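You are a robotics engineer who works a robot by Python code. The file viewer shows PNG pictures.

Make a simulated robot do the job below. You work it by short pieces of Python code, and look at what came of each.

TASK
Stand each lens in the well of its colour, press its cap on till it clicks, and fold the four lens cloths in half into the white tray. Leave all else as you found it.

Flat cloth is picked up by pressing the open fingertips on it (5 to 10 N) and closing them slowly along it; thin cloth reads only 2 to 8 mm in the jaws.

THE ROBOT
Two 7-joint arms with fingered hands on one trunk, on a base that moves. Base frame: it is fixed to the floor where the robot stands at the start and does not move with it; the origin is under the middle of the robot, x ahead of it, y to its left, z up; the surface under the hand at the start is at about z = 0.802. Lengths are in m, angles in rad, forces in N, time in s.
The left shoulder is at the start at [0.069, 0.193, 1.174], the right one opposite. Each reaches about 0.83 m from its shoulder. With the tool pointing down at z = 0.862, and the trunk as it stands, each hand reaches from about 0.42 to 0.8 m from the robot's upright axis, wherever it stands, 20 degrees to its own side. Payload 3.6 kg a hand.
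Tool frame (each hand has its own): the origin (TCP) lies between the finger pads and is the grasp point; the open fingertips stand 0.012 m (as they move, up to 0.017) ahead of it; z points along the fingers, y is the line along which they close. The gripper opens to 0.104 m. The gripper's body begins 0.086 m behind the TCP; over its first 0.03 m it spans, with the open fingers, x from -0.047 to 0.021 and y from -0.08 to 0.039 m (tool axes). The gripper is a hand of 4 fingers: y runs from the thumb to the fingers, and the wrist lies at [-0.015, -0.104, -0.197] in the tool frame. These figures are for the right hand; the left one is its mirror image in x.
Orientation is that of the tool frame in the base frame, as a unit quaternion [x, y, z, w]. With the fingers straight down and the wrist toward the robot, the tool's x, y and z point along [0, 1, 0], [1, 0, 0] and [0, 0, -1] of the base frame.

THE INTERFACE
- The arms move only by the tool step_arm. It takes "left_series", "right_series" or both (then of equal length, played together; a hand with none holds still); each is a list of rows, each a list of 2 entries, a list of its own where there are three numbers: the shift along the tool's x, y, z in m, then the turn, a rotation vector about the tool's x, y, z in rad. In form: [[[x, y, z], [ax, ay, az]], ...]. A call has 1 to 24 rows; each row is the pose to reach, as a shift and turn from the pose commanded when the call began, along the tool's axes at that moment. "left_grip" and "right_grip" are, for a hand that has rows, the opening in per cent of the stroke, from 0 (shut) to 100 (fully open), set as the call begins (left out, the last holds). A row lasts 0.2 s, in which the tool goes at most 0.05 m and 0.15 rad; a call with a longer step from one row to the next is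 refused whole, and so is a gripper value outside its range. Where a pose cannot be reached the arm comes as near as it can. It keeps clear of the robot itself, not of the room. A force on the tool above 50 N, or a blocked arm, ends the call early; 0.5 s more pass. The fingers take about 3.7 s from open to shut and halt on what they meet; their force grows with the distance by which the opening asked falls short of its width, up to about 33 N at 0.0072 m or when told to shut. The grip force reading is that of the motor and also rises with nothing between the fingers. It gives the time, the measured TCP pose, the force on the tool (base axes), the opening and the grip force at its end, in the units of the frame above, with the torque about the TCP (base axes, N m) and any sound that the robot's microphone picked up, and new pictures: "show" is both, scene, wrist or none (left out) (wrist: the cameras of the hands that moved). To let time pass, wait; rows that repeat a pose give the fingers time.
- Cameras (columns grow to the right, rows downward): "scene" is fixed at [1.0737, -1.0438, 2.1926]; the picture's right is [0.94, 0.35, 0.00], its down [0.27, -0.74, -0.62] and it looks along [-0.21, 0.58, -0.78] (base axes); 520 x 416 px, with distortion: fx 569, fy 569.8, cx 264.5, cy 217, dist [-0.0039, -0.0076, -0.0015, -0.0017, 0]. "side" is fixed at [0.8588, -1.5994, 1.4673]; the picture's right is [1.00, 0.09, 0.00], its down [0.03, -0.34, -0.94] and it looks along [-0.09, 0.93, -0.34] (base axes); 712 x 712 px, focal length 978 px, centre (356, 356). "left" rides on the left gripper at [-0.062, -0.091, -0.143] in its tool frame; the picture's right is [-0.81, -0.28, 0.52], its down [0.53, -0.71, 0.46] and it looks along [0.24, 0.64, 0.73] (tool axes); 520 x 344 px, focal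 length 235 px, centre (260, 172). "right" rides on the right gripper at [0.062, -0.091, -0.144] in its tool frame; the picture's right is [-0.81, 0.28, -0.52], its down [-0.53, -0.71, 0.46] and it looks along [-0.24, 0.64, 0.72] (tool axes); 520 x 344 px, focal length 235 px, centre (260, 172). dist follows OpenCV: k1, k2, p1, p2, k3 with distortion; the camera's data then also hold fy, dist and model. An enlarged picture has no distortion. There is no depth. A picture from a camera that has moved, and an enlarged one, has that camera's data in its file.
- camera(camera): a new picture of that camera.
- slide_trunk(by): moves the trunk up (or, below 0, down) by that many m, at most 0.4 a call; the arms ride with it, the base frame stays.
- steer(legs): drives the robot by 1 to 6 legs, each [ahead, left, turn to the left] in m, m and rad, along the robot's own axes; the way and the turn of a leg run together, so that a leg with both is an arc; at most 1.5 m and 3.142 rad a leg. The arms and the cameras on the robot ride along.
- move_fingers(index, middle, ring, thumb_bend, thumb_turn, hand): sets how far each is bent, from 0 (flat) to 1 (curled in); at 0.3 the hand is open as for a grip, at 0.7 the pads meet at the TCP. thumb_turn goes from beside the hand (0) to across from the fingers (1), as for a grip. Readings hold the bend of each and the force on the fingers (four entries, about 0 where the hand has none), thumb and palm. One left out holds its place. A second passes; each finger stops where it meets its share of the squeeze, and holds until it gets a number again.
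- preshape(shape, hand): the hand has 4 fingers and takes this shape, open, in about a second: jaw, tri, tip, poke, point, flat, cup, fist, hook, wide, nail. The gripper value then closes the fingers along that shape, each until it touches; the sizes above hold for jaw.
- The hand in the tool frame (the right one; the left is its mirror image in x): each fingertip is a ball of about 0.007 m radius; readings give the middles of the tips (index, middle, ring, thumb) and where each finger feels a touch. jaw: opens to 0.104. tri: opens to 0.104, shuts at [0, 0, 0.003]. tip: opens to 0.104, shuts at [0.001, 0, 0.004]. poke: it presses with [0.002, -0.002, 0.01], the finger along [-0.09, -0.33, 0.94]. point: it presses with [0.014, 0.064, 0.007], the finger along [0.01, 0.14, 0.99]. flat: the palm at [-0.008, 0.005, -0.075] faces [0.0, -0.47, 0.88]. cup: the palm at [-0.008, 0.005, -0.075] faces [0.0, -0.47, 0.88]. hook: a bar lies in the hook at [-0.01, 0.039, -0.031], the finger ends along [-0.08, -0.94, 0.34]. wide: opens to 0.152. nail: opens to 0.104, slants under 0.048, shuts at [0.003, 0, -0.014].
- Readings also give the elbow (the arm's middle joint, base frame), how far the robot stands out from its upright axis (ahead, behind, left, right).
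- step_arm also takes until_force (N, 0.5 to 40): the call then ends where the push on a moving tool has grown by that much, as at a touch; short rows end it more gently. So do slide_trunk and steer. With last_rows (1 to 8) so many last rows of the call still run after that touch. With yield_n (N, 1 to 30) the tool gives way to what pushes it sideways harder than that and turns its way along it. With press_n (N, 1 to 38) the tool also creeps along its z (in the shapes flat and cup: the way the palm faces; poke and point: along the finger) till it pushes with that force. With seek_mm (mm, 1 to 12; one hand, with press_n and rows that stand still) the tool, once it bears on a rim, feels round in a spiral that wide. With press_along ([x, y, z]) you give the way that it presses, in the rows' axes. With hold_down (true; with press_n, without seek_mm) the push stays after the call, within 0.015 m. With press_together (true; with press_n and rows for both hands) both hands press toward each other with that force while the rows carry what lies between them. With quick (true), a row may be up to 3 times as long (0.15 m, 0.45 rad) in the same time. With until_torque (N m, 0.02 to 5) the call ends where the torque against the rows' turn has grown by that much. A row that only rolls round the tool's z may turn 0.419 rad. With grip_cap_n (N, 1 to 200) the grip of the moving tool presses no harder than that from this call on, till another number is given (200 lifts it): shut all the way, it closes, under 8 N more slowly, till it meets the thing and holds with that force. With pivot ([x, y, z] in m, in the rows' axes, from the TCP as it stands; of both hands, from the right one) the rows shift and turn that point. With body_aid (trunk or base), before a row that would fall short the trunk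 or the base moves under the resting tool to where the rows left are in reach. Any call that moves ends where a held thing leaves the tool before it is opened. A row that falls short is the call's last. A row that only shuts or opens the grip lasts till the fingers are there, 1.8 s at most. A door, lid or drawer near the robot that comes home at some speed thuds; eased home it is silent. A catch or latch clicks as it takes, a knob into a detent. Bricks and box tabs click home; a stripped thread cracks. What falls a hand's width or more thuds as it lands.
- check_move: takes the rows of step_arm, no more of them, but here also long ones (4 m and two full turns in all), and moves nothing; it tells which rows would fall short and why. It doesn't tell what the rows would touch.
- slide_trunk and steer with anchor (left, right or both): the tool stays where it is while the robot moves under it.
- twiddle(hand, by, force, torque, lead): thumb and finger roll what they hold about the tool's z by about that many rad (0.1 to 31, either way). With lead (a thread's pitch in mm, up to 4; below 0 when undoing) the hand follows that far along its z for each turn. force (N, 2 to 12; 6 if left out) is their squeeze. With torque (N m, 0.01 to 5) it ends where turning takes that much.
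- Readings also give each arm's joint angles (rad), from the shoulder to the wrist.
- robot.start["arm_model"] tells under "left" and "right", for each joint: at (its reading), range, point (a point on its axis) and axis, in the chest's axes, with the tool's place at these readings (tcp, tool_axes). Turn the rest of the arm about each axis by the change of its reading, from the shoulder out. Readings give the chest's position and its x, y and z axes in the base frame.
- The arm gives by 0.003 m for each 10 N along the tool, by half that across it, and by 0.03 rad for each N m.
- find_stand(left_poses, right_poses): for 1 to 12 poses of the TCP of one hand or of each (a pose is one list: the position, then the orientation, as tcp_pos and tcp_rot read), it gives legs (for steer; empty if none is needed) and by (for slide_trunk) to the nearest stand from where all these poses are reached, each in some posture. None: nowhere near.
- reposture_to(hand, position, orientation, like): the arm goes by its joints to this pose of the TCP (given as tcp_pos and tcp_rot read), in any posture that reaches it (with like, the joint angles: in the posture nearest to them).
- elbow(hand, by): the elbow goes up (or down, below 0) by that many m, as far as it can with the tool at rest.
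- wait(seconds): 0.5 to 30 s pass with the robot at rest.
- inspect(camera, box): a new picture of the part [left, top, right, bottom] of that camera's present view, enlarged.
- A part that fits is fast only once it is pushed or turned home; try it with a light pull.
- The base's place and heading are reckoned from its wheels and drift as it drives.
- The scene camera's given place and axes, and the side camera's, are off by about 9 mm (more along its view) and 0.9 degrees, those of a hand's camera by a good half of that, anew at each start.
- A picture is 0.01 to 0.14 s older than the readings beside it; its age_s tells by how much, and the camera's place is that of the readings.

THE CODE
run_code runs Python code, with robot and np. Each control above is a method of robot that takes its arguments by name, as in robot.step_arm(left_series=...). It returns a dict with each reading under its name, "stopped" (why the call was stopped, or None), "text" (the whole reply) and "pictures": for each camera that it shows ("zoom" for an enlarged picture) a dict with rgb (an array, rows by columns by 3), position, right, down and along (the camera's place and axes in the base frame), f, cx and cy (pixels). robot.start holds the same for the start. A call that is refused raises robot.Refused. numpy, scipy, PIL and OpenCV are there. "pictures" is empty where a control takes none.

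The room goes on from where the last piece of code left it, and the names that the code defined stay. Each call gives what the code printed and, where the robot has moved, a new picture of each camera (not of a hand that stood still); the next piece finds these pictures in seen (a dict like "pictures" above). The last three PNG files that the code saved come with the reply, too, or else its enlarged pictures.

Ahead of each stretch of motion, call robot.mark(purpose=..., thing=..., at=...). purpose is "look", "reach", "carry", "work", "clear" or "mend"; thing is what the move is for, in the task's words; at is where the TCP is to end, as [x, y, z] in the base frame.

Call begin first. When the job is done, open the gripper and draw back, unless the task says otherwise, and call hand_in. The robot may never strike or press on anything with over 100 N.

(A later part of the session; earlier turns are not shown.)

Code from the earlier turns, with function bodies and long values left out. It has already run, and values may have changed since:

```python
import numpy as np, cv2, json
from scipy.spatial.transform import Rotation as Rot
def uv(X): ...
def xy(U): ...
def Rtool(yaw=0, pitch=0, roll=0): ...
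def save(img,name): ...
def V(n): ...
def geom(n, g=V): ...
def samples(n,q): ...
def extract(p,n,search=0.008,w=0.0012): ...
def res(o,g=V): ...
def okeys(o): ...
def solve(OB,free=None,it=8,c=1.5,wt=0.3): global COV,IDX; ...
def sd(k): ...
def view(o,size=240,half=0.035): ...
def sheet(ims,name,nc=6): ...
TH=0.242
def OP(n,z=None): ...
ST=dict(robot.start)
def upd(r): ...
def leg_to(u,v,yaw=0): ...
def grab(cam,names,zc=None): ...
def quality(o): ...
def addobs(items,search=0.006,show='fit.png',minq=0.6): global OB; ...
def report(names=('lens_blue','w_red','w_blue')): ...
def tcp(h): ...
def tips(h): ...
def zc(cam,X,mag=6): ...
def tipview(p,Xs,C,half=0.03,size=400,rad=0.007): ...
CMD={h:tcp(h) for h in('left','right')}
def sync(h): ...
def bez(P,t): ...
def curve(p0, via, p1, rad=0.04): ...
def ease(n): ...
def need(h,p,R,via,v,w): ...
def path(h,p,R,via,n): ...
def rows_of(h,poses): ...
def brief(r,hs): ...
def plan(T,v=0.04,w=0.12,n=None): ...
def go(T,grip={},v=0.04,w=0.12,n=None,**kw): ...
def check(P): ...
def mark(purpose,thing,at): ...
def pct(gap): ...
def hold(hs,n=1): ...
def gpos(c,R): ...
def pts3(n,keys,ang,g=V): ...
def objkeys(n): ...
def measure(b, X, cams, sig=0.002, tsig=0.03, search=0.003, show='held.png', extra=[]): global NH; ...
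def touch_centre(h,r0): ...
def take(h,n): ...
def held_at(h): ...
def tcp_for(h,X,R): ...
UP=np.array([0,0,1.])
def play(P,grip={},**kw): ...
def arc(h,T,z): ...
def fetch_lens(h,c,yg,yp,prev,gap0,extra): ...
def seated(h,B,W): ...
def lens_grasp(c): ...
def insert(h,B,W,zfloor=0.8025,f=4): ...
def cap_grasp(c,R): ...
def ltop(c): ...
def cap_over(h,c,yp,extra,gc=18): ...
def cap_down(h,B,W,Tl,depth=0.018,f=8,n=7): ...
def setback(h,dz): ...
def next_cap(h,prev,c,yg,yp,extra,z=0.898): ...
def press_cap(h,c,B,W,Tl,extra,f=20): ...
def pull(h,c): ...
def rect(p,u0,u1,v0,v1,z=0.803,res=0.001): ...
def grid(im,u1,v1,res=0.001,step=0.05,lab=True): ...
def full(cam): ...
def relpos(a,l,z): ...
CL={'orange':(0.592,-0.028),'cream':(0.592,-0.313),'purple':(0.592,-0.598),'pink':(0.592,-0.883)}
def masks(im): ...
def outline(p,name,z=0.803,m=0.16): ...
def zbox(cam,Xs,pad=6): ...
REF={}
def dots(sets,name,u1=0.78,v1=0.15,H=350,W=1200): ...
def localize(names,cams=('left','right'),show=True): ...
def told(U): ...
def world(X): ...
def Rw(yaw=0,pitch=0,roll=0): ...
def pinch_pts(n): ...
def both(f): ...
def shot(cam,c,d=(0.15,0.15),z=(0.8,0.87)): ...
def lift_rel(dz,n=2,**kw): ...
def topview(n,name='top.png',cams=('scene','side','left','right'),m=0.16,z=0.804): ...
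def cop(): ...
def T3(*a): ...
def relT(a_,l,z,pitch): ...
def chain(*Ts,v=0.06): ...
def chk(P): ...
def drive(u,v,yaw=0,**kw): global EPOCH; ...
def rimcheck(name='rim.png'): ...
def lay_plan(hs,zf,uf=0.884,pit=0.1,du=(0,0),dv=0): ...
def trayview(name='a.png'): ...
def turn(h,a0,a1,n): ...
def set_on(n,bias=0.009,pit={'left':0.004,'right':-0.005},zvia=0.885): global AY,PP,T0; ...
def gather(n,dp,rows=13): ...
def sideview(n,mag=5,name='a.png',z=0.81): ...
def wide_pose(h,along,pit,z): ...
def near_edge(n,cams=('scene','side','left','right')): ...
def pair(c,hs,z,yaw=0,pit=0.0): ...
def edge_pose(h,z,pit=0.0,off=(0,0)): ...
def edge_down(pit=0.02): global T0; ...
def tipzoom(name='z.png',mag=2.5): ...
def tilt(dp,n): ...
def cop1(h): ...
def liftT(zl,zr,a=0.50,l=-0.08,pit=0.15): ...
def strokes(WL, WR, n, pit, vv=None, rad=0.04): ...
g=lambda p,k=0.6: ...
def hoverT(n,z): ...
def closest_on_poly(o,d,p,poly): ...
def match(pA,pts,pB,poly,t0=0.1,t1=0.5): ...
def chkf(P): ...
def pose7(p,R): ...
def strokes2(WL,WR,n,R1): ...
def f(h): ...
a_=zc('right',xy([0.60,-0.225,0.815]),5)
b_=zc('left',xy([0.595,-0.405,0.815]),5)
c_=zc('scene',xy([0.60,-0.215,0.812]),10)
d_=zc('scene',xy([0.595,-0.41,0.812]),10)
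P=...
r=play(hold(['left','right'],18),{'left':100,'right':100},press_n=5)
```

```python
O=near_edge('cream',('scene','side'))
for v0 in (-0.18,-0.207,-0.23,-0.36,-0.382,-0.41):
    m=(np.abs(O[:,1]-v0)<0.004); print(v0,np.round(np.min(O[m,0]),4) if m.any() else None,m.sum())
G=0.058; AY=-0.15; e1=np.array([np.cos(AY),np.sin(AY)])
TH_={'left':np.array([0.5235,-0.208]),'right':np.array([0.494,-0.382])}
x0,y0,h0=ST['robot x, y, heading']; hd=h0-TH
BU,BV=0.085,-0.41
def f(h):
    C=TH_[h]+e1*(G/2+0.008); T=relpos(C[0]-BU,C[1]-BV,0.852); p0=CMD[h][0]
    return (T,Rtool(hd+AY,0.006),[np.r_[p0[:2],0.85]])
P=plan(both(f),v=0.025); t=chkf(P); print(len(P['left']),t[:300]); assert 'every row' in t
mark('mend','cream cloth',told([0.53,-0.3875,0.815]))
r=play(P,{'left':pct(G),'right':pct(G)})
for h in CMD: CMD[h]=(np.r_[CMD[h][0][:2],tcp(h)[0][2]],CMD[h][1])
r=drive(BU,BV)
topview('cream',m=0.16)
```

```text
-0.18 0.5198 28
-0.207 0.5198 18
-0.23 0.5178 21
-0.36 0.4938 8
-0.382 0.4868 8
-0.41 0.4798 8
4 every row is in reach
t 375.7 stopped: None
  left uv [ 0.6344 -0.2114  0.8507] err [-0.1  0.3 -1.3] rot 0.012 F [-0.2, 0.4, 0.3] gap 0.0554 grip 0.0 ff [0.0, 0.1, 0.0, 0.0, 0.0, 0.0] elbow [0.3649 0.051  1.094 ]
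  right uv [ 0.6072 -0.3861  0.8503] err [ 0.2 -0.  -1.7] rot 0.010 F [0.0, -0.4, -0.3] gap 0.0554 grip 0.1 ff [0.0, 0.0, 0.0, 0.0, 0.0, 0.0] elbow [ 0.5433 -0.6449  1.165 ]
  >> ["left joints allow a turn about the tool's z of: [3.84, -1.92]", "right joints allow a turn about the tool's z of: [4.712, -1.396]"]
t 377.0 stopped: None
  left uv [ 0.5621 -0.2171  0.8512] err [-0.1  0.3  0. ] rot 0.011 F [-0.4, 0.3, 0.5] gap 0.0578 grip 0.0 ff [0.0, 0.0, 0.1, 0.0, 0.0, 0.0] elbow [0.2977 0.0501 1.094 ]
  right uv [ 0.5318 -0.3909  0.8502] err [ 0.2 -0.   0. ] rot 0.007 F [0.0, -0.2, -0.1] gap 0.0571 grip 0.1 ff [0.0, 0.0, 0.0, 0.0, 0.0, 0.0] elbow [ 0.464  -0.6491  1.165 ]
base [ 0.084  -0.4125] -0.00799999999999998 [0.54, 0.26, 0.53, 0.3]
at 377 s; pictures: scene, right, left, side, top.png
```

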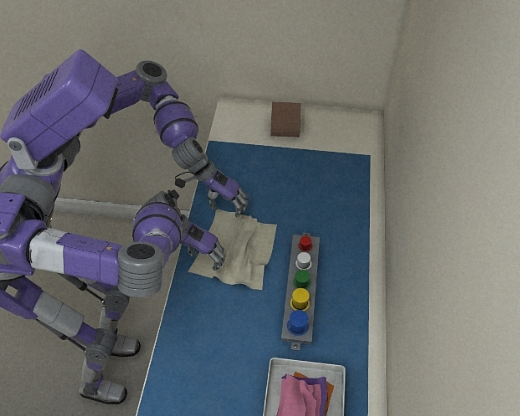

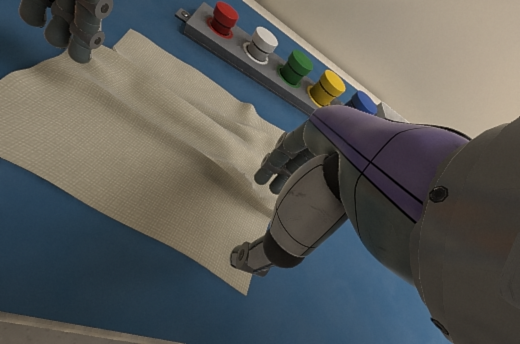

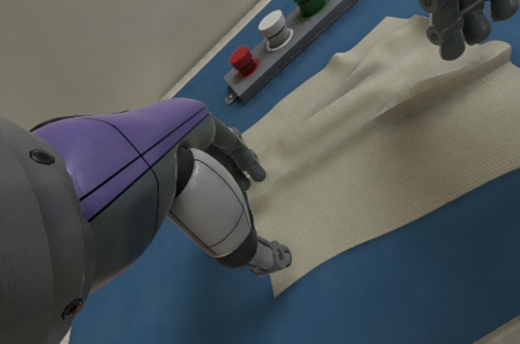

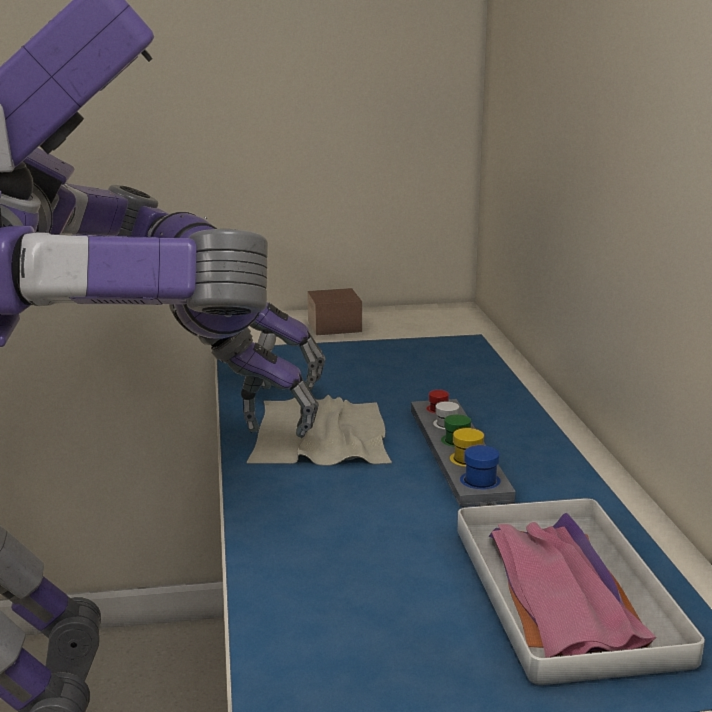

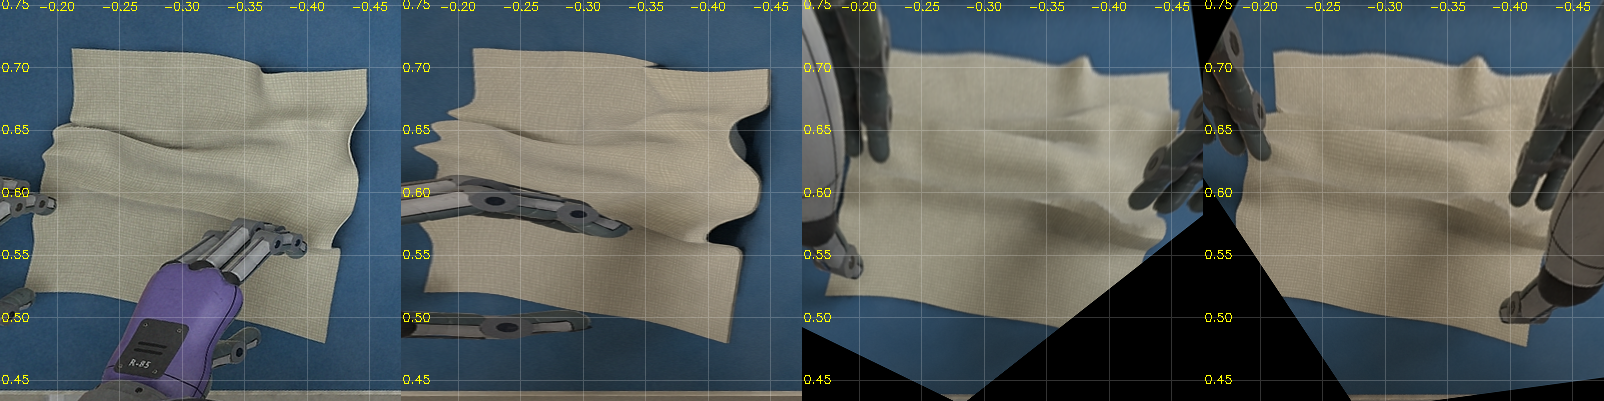

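```python
O=np.vstack([outline(shot(c,CL['cream'],(0.16,0.16),(0.803,0.803)),'cream') for c in('scene',)]+[outline(shot('side',CL['cream'],(0.16,0.16),(0.803,0.803)),'cream')])
REF0=dict(REF); keep=(O[:,0]<0.55)|((O[:,0]>0.675)&(O[:,1]>-0.34))|((O[:,0]>0.675)&(O[:,1]<-0.40))
REF['cream']=O[keep]; print(keep.sum())
def localize_pts(names,sel):
    global outline
    o0=outline
    outline=lambda p,n,**k:(lambda Q:Q[sel(Q)])(o0(p,n,**k))
    try: localize(names)
    finally: outline=o0
localize_pts(['cream'],lambda Q:(Q[:,0]<0.548)|((Q[:,0]>0.68)&(Q[:,1]>-0.335))|((Q[:,0]>0.68)&(Q[:,1]<-0.405)))
save(g(zc('side',xy([0.55,-0.40,0.812]),8),0.8),'a.png')
for h in CMD: print(h,[np.round(uv(world(t)),4).tolist() for t in tips(h)])
```

```text
1444
drift [-0.0027  0.0035  0.0055] n 484 med res 0.0006848982998712988
left [[0.5943, -0.2256, 0.8479], [0.5985, -0.2098, 0.8471], [0.6007, -0.1923, 0.8513], [0.5242, -0.2085, 0.8469]]
right [[0.5673, -0.3879, 0.8461], [0.5642, -0.4047, 0.8461], [0.5626, -0.4212, 0.8513], [0.4941, -0.3823, 0.8463]]
at 377 s; pictures: loc.png, a.png
```

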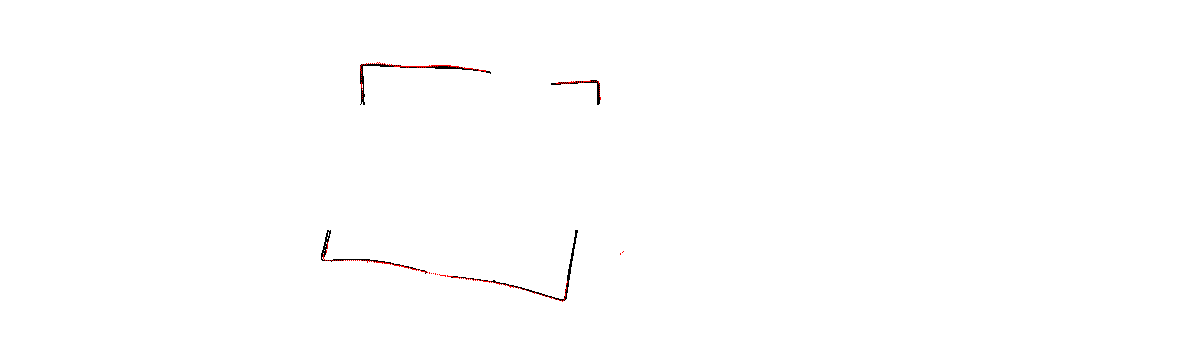

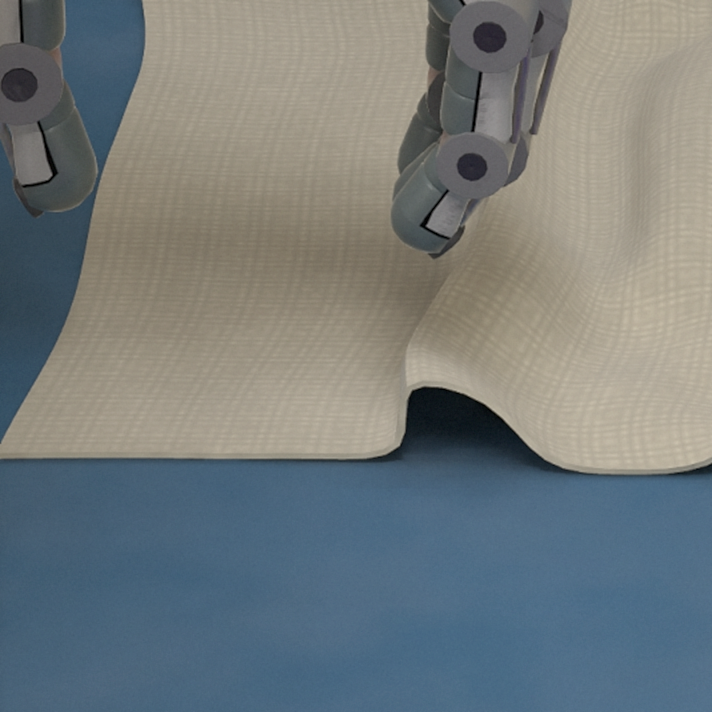

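```python
TH_={'left':np.array([0.5265,-0.208]),'right':np.array([0.4935,-0.382])}
PIT={'left':0.006,'right':0.003}
P=plan(both(lambda h:(told([*(TH_[h]+e1*(G/2+0.008)),0.8195]),Rw(AY,PIT[h]))),v=0.016); t=chkf(P); print(t[:200]); assert 'every row' in t
mark('reach','cream cloth',P['right'][-1][0]-UP*0.005)
r=play(P)
T0={h:(np.array(r[h+'_wrist_force']),np.array(r[h+'_ft_torque'])) for h in CMD}
r=play(hold(['left','right'],5),press_n=7)
for h in CMD: cop1(h); print([np.round(uv(world(t)),4).tolist() for t in tips(h)])
save(g(zc('side',xy([0.54,-0.36,0.812]),6),0.8),'a.png'); tipzoom(mag=1.8)
```

```text
every row is in reach
t 377.9 stopped: None
  left uv [ 0.5659 -0.2157  0.8192] err [ 0.4  1.  -0.3] rot 0.013 F [-0.6, 0.5, 0.2] gap 0.0578 grip 0.1 ff [0.1, 0.1, 0.1, 0.1, 0.1, 0.0] elbow [0.2975 0.045  1.081 ]
  right uv [ 0.5316 -0.3908  0.8198] err [ 0.4 -0.4  0.3] rot 0.009 F [0.0, -0.3, -0.2] gap 0.0574 grip 0.1 ff [0.1, 0.0, 0.0, 0.0, 0.2, 0.0] elbow [ 0.4632 -0.6438  1.146 ]
  >> ["left joints allow a turn about the tool's z of: [3.665, -2.094]", "right joints allow a turn about the tool's z of: [5.236, -1.571]"]
t 379.0 stopped: None
  left uv [ 0.566  -0.2164  0.8146] err [0.7 0.4 0. ] rot 0.011 F [-0.5, 0.7, 6.7] gap 0.0578 grip 0.1 ff [0.0, 0.0, 0.1, 0.0, 0.0, 0.0] elbow [0.2992 0.0436 1.078 ]
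  right uv [ 0.5323 -0.39    0.8142] err [0.9 0.5 0. ] rot 0.010 F [-0.3, -0.8, 7.2] gap 0.0571 grip 0.0 ff [0.0, 0.0, 0.0, 0.0, 0.0, 0.1] elbow [ 0.4635 -0.6428  1.142 ]
  >> ['left_mean force: [-0.49, 0.45, 4.21]', 'right_mean force: [0.15, -0.28, 3.24]', "left joints allow a turn about the tool's z of: [3.665, -2.094]", "right joints allow a turn about the tool's z of: [4.887, -1.571]"]
left F [0.145  0.1702 6.5   ] cop ahead -0.029 left 0.016 tips z [0.8111 0.8109 0.8146 0.811 ] y [ 0.0357  0.0358  0.0368 -0.0372] ff [0.0, 0.0, 0.1, 0.0, 0.0, 0.0]
[[0.5982, -0.2248, 0.8111], [0.601, -0.2078, 0.8109], [0.6046, -0.1915, 0.8146], [0.5275, -0.2055, 0.811]]
right F [-0.4111 -0.4135  7.4   ] cop ahead -0.005 left -0.005 tips z [0.8103 0.81   0.8152 0.8103] y [ 0.0357  0.0358  0.0369 -0.037 ] ff [0.0, 0.0, 0.0, 0.0, 0.0, 0.1]
[[0.5673, -0.3873, 0.8103], [0.5647, -0.4037, 0.81], [0.5632, -0.4203, 0.8152], [0.4946, -0.3814, 0.8103]]
at 379 s; pictures: scene, right, left, side, a.png, z.png
```

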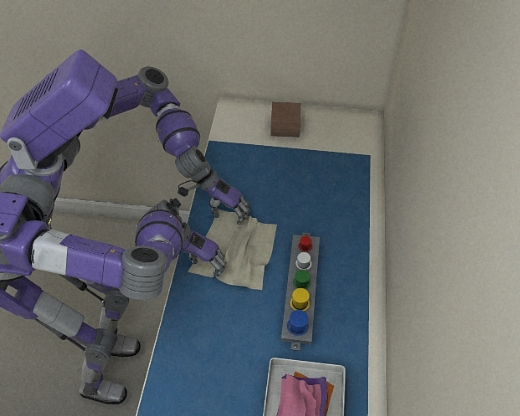

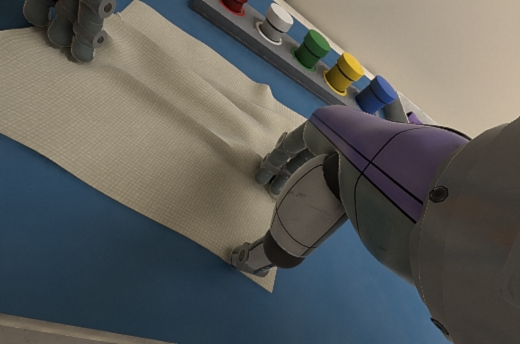

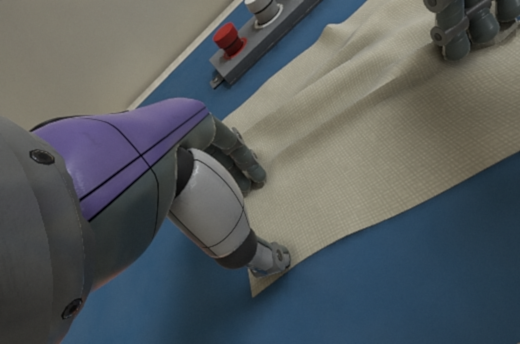

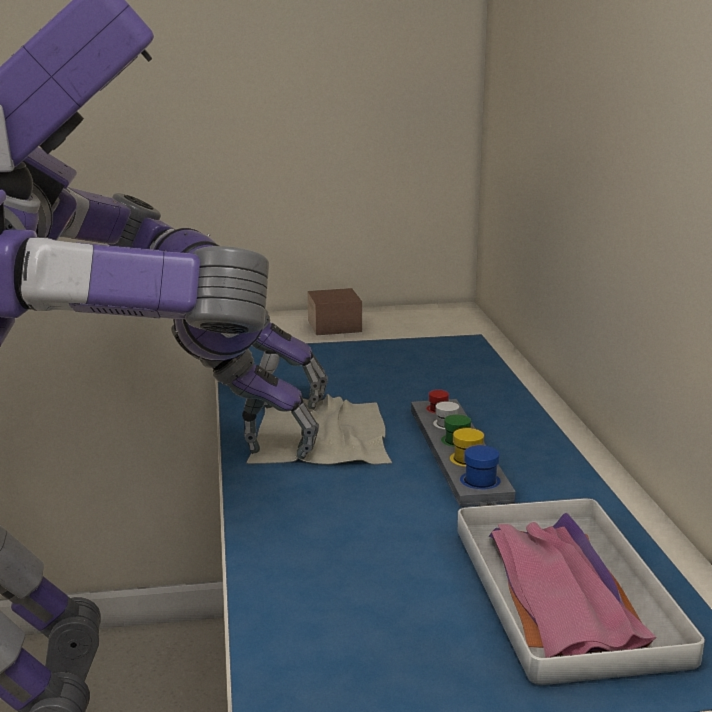

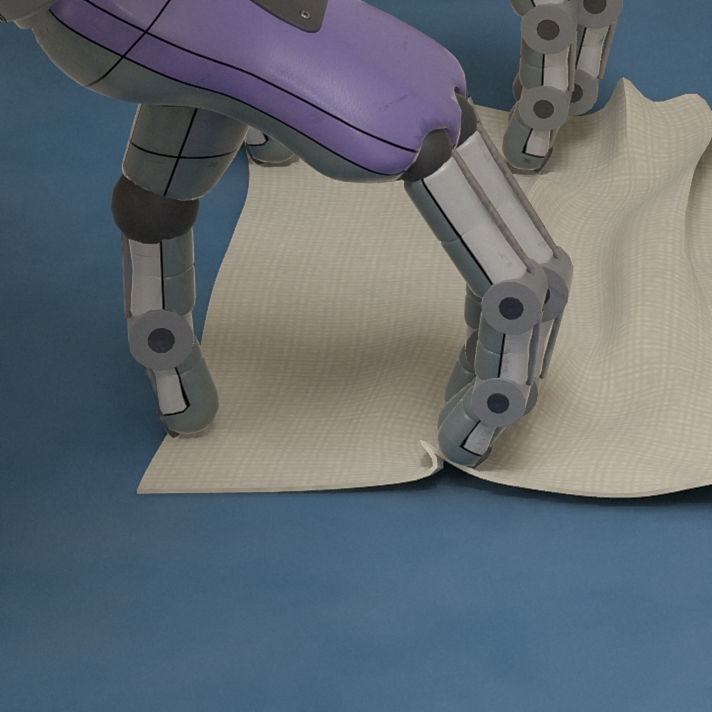

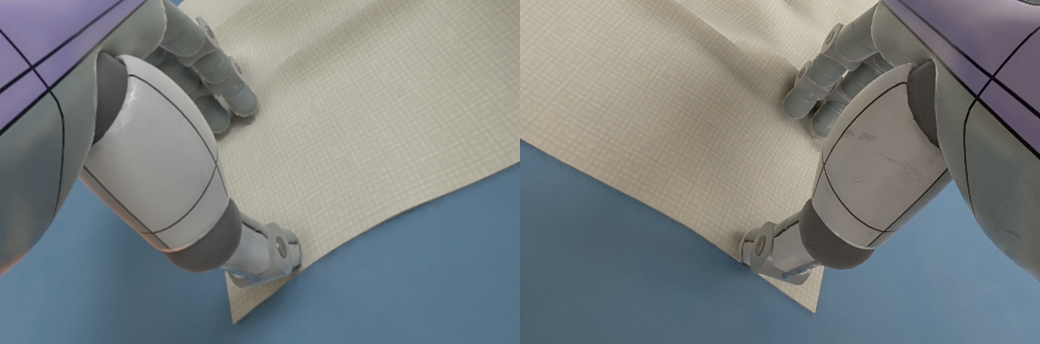

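```python
mark('work','cream cloth',tcp('right')[0])
r=play(tilt({'left':-0.018,'right':-0.008},17),{'left':0,'right':0},press_n=7,grip_cap_n=7.5)
for h in CMD: cop1(h); print(ST[h+'_fingertips'])
save(g(zc('side',xy([0.54,-0.36,0.812]),6),0.8),'a.png')
a_=zc('left',world(tcp('left')[0])-UP*0.008,2.5); b_=zc('right',world(tcp('right')[0])-UP*0.008,2.5); c_=zc('scene',xy([0.56,-0.21,0.812]),8); d_=zc('scene',xy([0.53,-0.39,0.812]),8)
sheet([g(a_,0.9),g(b_,0.9),g(c_,0.9)[:344],g(d_,0.9)[:344]],'z.png',2)
```

```text
t 382.9 stopped: None
  left uv [ 0.5668 -0.2177  0.8141] err [ 1.7 -0.7 -0. ] rot 0.021 F [0.7, 0.0, 6.8] gap 0.0257 grip 6.9 ff [0.0, 0.1, 0.0, 0.0, 0.1, 0.1] elbow [0.3001 0.0433 1.077 ]
  right uv [ 0.5337 -0.3906  0.8136] err [ 2.3  0.3 -0. ] rot 0.013 F [2.5, 0.2, 5.9] gap 0.033 grip 8.0 ff [0.0, 0.0, 0.1, 0.0, 0.1, 0.1] elbow [ 0.4635 -0.6428  1.142 ]
  >> ['left_mean force: [0.22, 0.12, 6.76]', 'right_mean force: [0.28, -0.46, 6.66]', "left joints allow a turn about the tool's z of: [3.665, -2.094]", "right joints allow a turn about the tool's z of: [4.887, -1.571]"]
left F [ 1.1423 -0.797   6.6   ] cop ahead 0.003 left 0.002 tips z [0.8115 0.8106 0.8139 0.8138] y [ 0.0111  0.0268  0.0173 -0.0094] ff [0.0, 0.1, 0.0, 0.0, 0.1, 0.1]
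[[-0.0063, 0.0111, 0.0027], [0.0106, 0.0268, 0.0037], [0.0267, 0.0173, 0.0004], [-0.0024, -0.0094, 0.0002]]
right F [ 2.547  -0.1137  6.1   ] cop ahead 0.021 left -0.020 tips z [0.811  0.811  0.8138 0.8142] y [ 0.02    0.0342  0.0238 -0.0079] ff [0.0, 0.0, 0.1, 0.0, 0.1, 0.1]
[[0.0061, 0.02, 0.0027], [-0.0114, 0.0342, 0.0029], [-0.0283, 0.0238, 0.0002], [0.0006, -0.0079, -0.0006]]
at 383 s; pictures: scene, right, left, side, a.png, z.png
```

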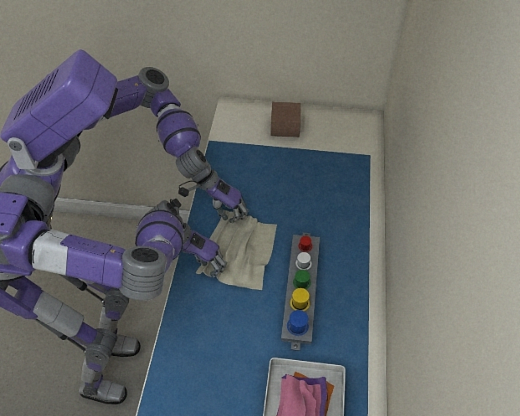

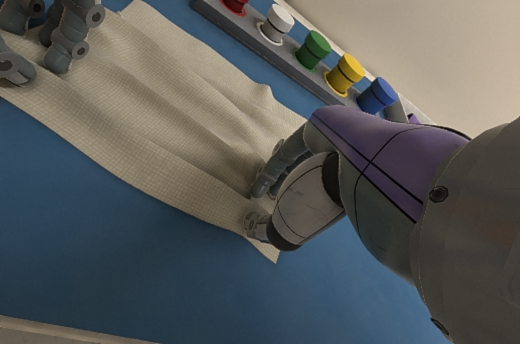

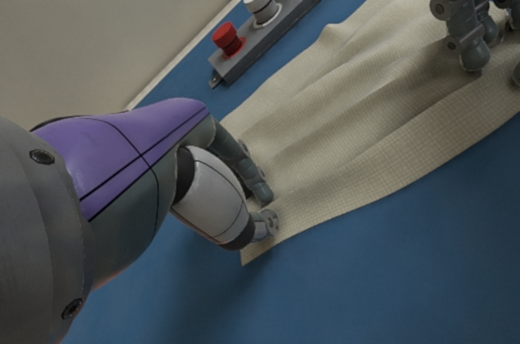

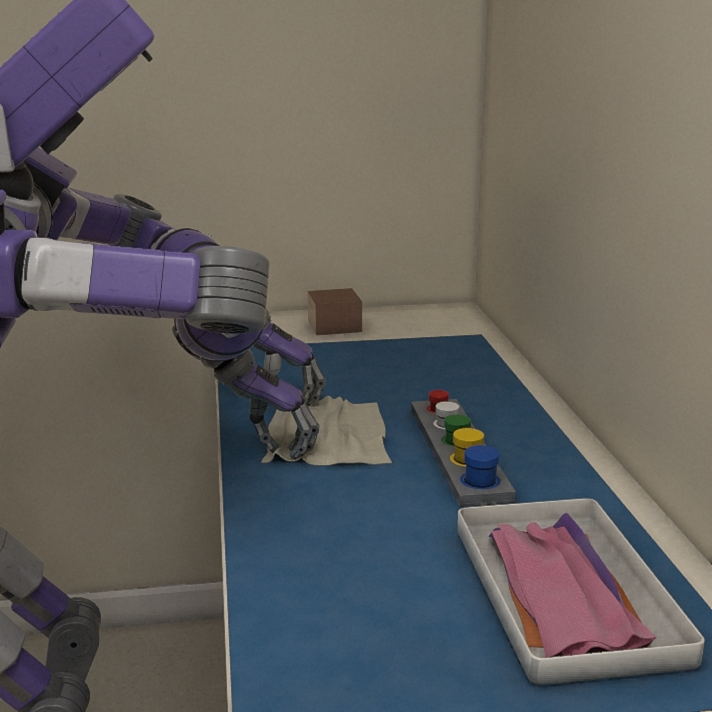

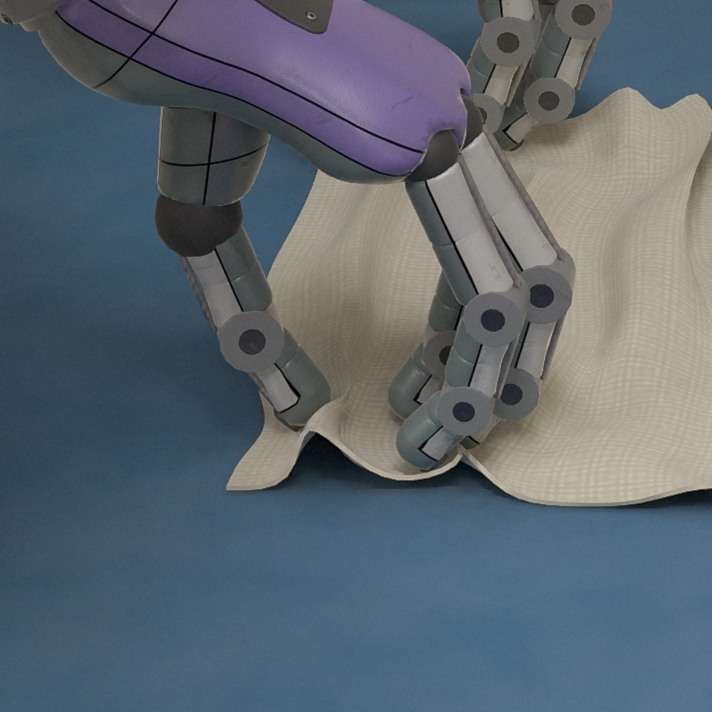

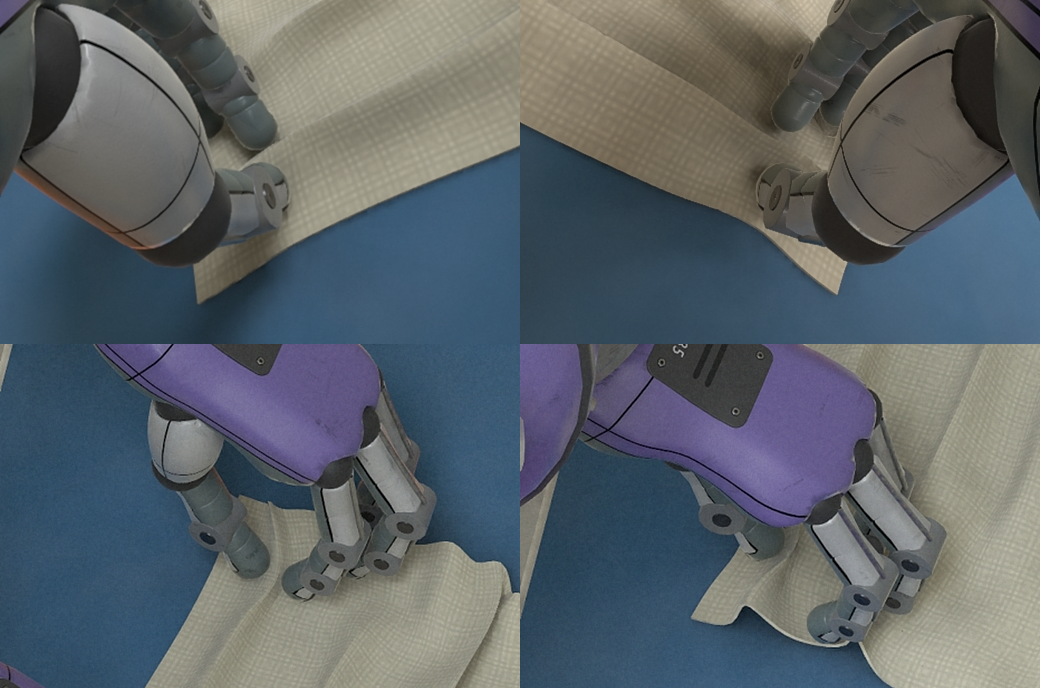

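```python
r=play(tilt({'left':0.012,'right':0.015},7),{'left':pct(0.0135),'right':pct(0.0135)},press_n=6,grip_cap_n=22)
for h in CMD: cop1(h); print(ST[h+'_fingertips'])
def look4(cl,cr):
    a_=zc('left',world(tcp('left')[0])-UP*0.008,2.5); b_=zc('right',world(tcp('right')[0])-UP*0.008,2.5); c_=zc('scene',world(tcp('left')[0]),8); d_=zc('scene',world(tcp('right')[0]),8)
    sheet([g(a_,0.9),g(b_,0.9),g(c_,0.9)[:344],g(d_,0.9)[:344]],'z.png',2)
save(g(zc('side',xy([0.54,-0.36,0.812]),6),0.8),'a.png'); look4(0,0)
```

```text
t 384.8 stopped: None
  left uv [ 0.5659 -0.218   0.8144] err [ 0.9 -1.2  0. ] rot 0.017 F [0.5, -1.2, 5.3] gap 0.0109 grip 2.0 ff [0.1, 0.0, 0.0, 0.0, 0.0, 0.0] elbow [0.2992 0.0436 1.077 ]
  right uv [ 0.5314 -0.39    0.8136] err [-0.   0.3  0. ] rot 0.005 F [-1.0, 0.0, 7.7] gap 0.0155 grip 14.5 ff [0.0, 0.0, 0.0, 0.0, 0.0, 0.1] elbow [ 0.4627 -0.6416  1.141 ]
  >> ['left_mean force: [0.74, -1.36, 6.09]', 'right_mean force: [-0.25, 0.18, 6.39]', "left joints allow a turn about the tool's z of: [3.665, -2.094]", "right joints allow a turn about the tool's z of: [4.887, -1.571]"]
left F [ 0.6606 -1.9141  5.1   ] cop ahead -0.008 left 0.004 tips z [0.8103 0.8107 0.8139 0.8125] y [ 0.0083  0.0178  0.0099 -0.0071] ff [0.1, 0.0, 0.0, 0.0, 0.0, 0.0]
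[[-0.0057, 0.0083, 0.0042], [0.0103, 0.0178, 0.0039], [0.0267, 0.0099, 0.0005], [0.0001, -0.0071, 0.0018]]
right F [-0.899   0.5309  7.9   ] cop ahead 0.007 left -0.007 tips z [0.8113 0.8119 0.8136 0.8153] y [0.0158 0.0165 0.0159 0.0032] ff [0.0, 0.0, 0.0, 0.0, 0.0, 0.1]
[[0.0058, 0.0158, 0.0025], [-0.0112, 0.0165, 0.002], [-0.0284, 0.0159, 0.0003], [0.0021, 0.0032, -0.0017]]
at 385 s; pictures: scene, right, left, side, a.png, z.png
```

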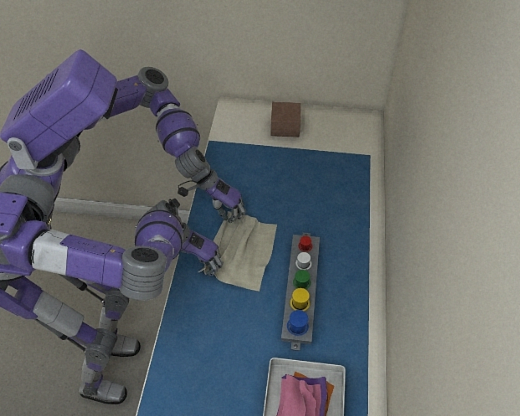

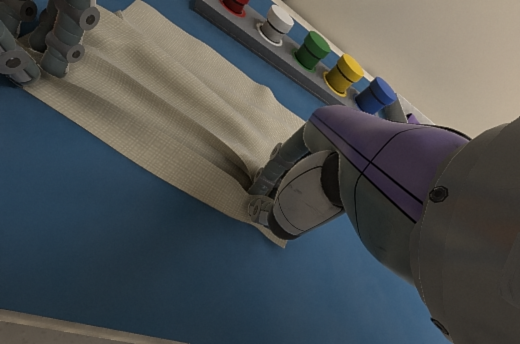

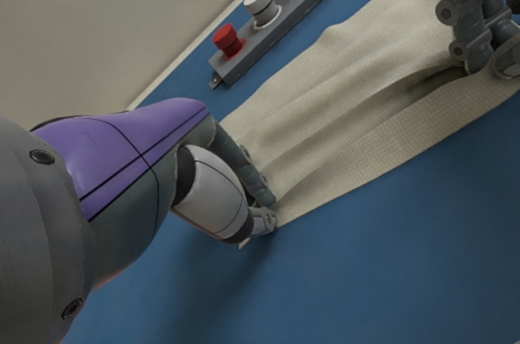

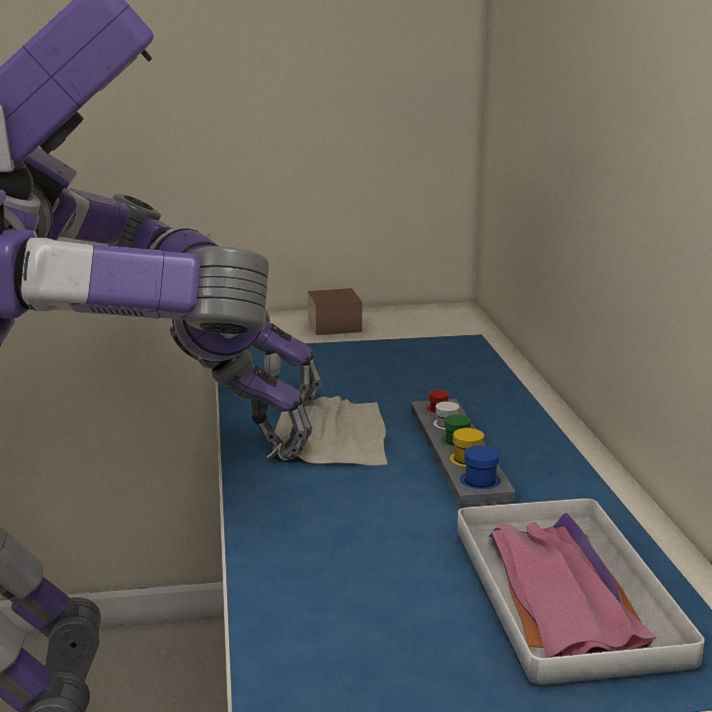

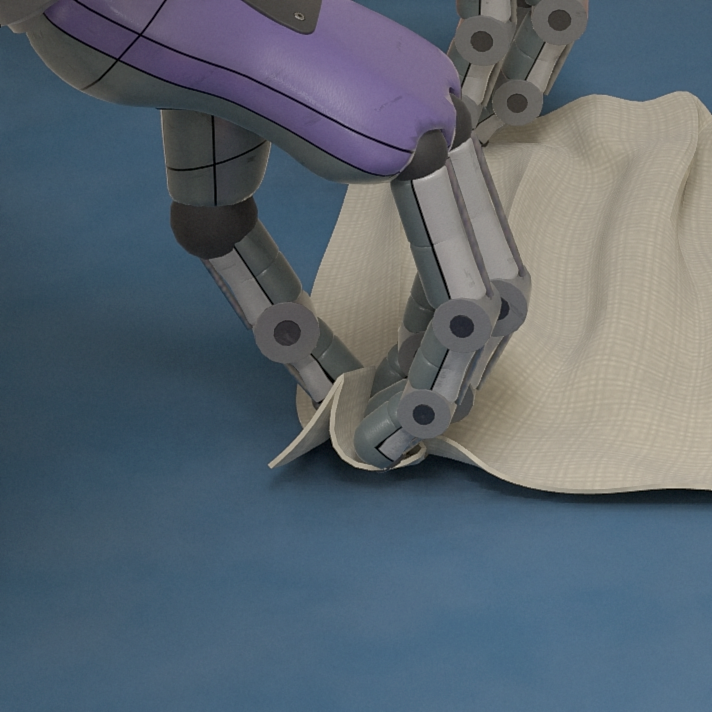

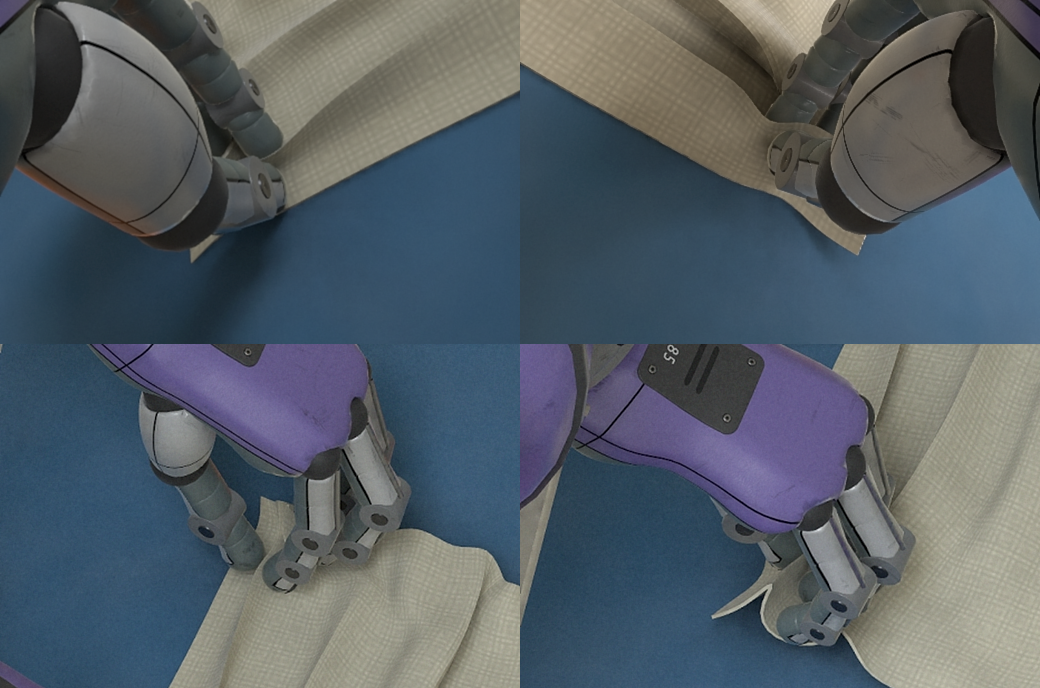

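```python
r=play(hold(['left','right'],4),{'left':0,'right':0},press_n=6,grip_cap_n=16)
for h in CMD: print(ST[h+'_fingertips'])
save(g(zc('right',world(tcp('left')[0])-UP*0.005,5),0.8),'a.png'); look4(0,0)
```

```text
t 386.3 stopped: None
  left uv [ 0.5656 -0.2172  0.8141] err [ 0.5 -0.5  0. ] rot 0.015 F [-0.9, -0.2, 6.0] gap 0.0076 grip 16.2 ff [0.1, 0.1, 0.1, 0.0, 0.1, 0.0] elbow [0.2992 0.0436 1.077 ]
  right uv [ 0.5312 -0.39    0.8141] err [-0.2  0.3 -0. ] rot 0.005 F [-1.6, -0.2, 7.3] gap 0.0112 grip 16.1 ff [0.1, 0.0, 0.1, 0.0, 0.0, 0.1] elbow [ 0.4637 -0.6418  1.141 ]
  >> ['left_mean force: [-0.52, -0.73, 5.98]', 'right_mean force: [-1.15, -0.11, 6.61]', "left joints allow a turn about the tool's z of: [3.665, -2.094]", "right joints allow a turn about the tool's z of: [4.887, -1.571]"]
[[-0.0071, 0.0075, 0.0026], [0.0112, 0.0132, 0.0019], [0.0263, 0.0079, 0.0003], [-0.0012, -0.0058, 0.0016]]
[[0.006, 0.0146, 0.0038], [-0.01, 0.0159, 0.0027], [-0.0281, 0.0133, 0.0002], [0.0016, 0.0022, -0.0014]]
at 386 s; pictures: scene, right, side, a.png, z.png
```

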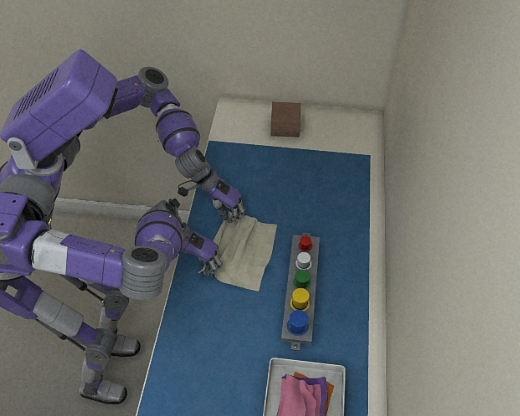

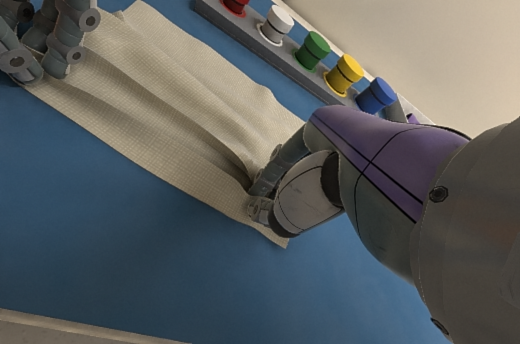

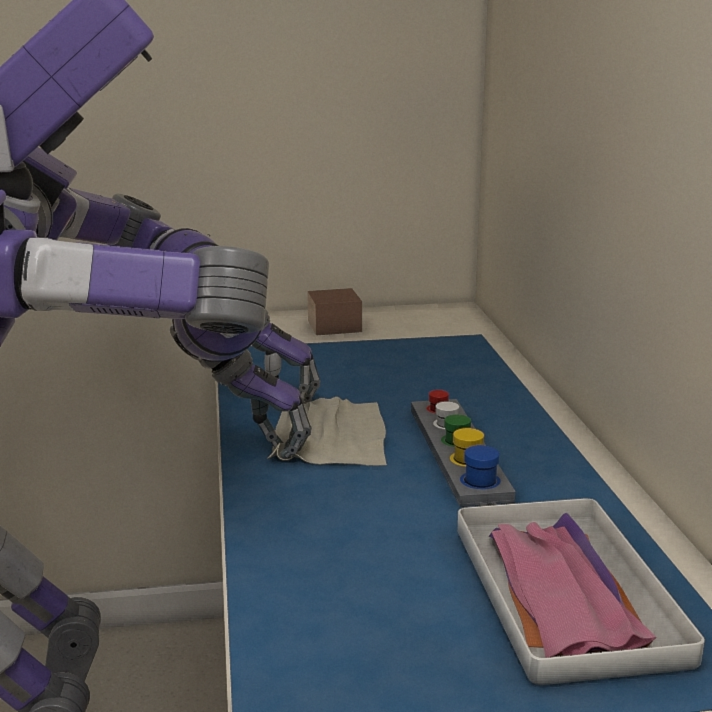

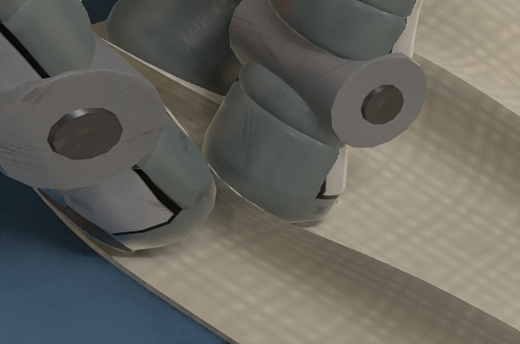

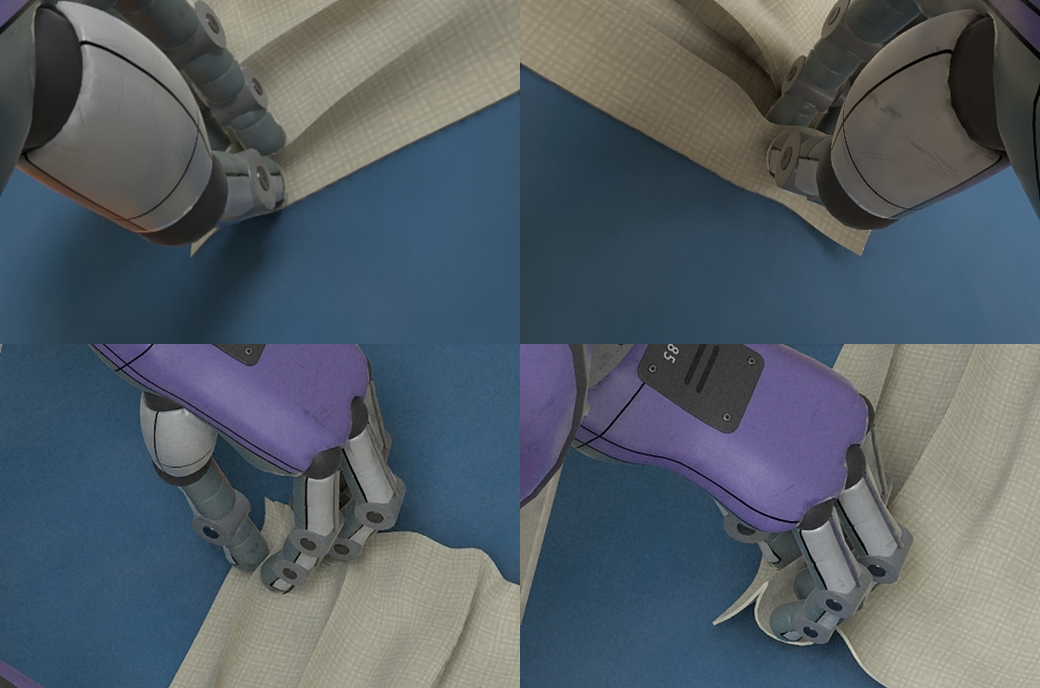

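```python
p_,R_=CMD['left']; e3=xy([e1[0],e1[1],0])-xy([0,0,0])
mark('mend','cream cloth',p_+e3*0.007)
rows=[(p_+UP*0.002,R_),(p_+UP*0.006+e3*0.002,R_),(p_+UP*0.009+e3*0.005,R_),(p_+UP*0.009+e3*0.007,R_),(p_+UP*0.009+e3*0.007,R_),(p_+UP*0.007+e3*0.007,R_)]
r=play({'left':rows},{'left':pct(0.033)})
CMD['left']=(np.r_[CMD['left'][0][:2],tcp('left')[0][2]],CMD['left'][1])
if r['stopped']: sync('left')
print([np.round(uv(world(t)),4).tolist() for t in tips('left')])
save(g(zc('right',world(tcp('left')[0])-UP*0.008,4),0.8),'a.png'); look4(0,0)
```

```text
t 388.5 stopped: None
  left uv [ 0.5726 -0.217   0.818 ] err [ 0.2  0.6 -3.1] rot 0.010 F [-0.3, 0.3, 0.6] gap 0.0333 grip 0.0 ff [0.0, 0.0, 0.1, 0.0, 0.0, 0.0] elbow [0.3028 0.0416 1.078 ]
  >> ["left joints allow a turn about the tool's z of: [3.665, -2.094]"]
[[0.5923, -0.2232, 0.8151], [0.5951, -0.208, 0.8137], [0.5981, -0.1898, 0.8185], [0.5455, -0.2105, 0.8142]]
at 389 s; pictures: scene, left, side, a.png, z.png
```

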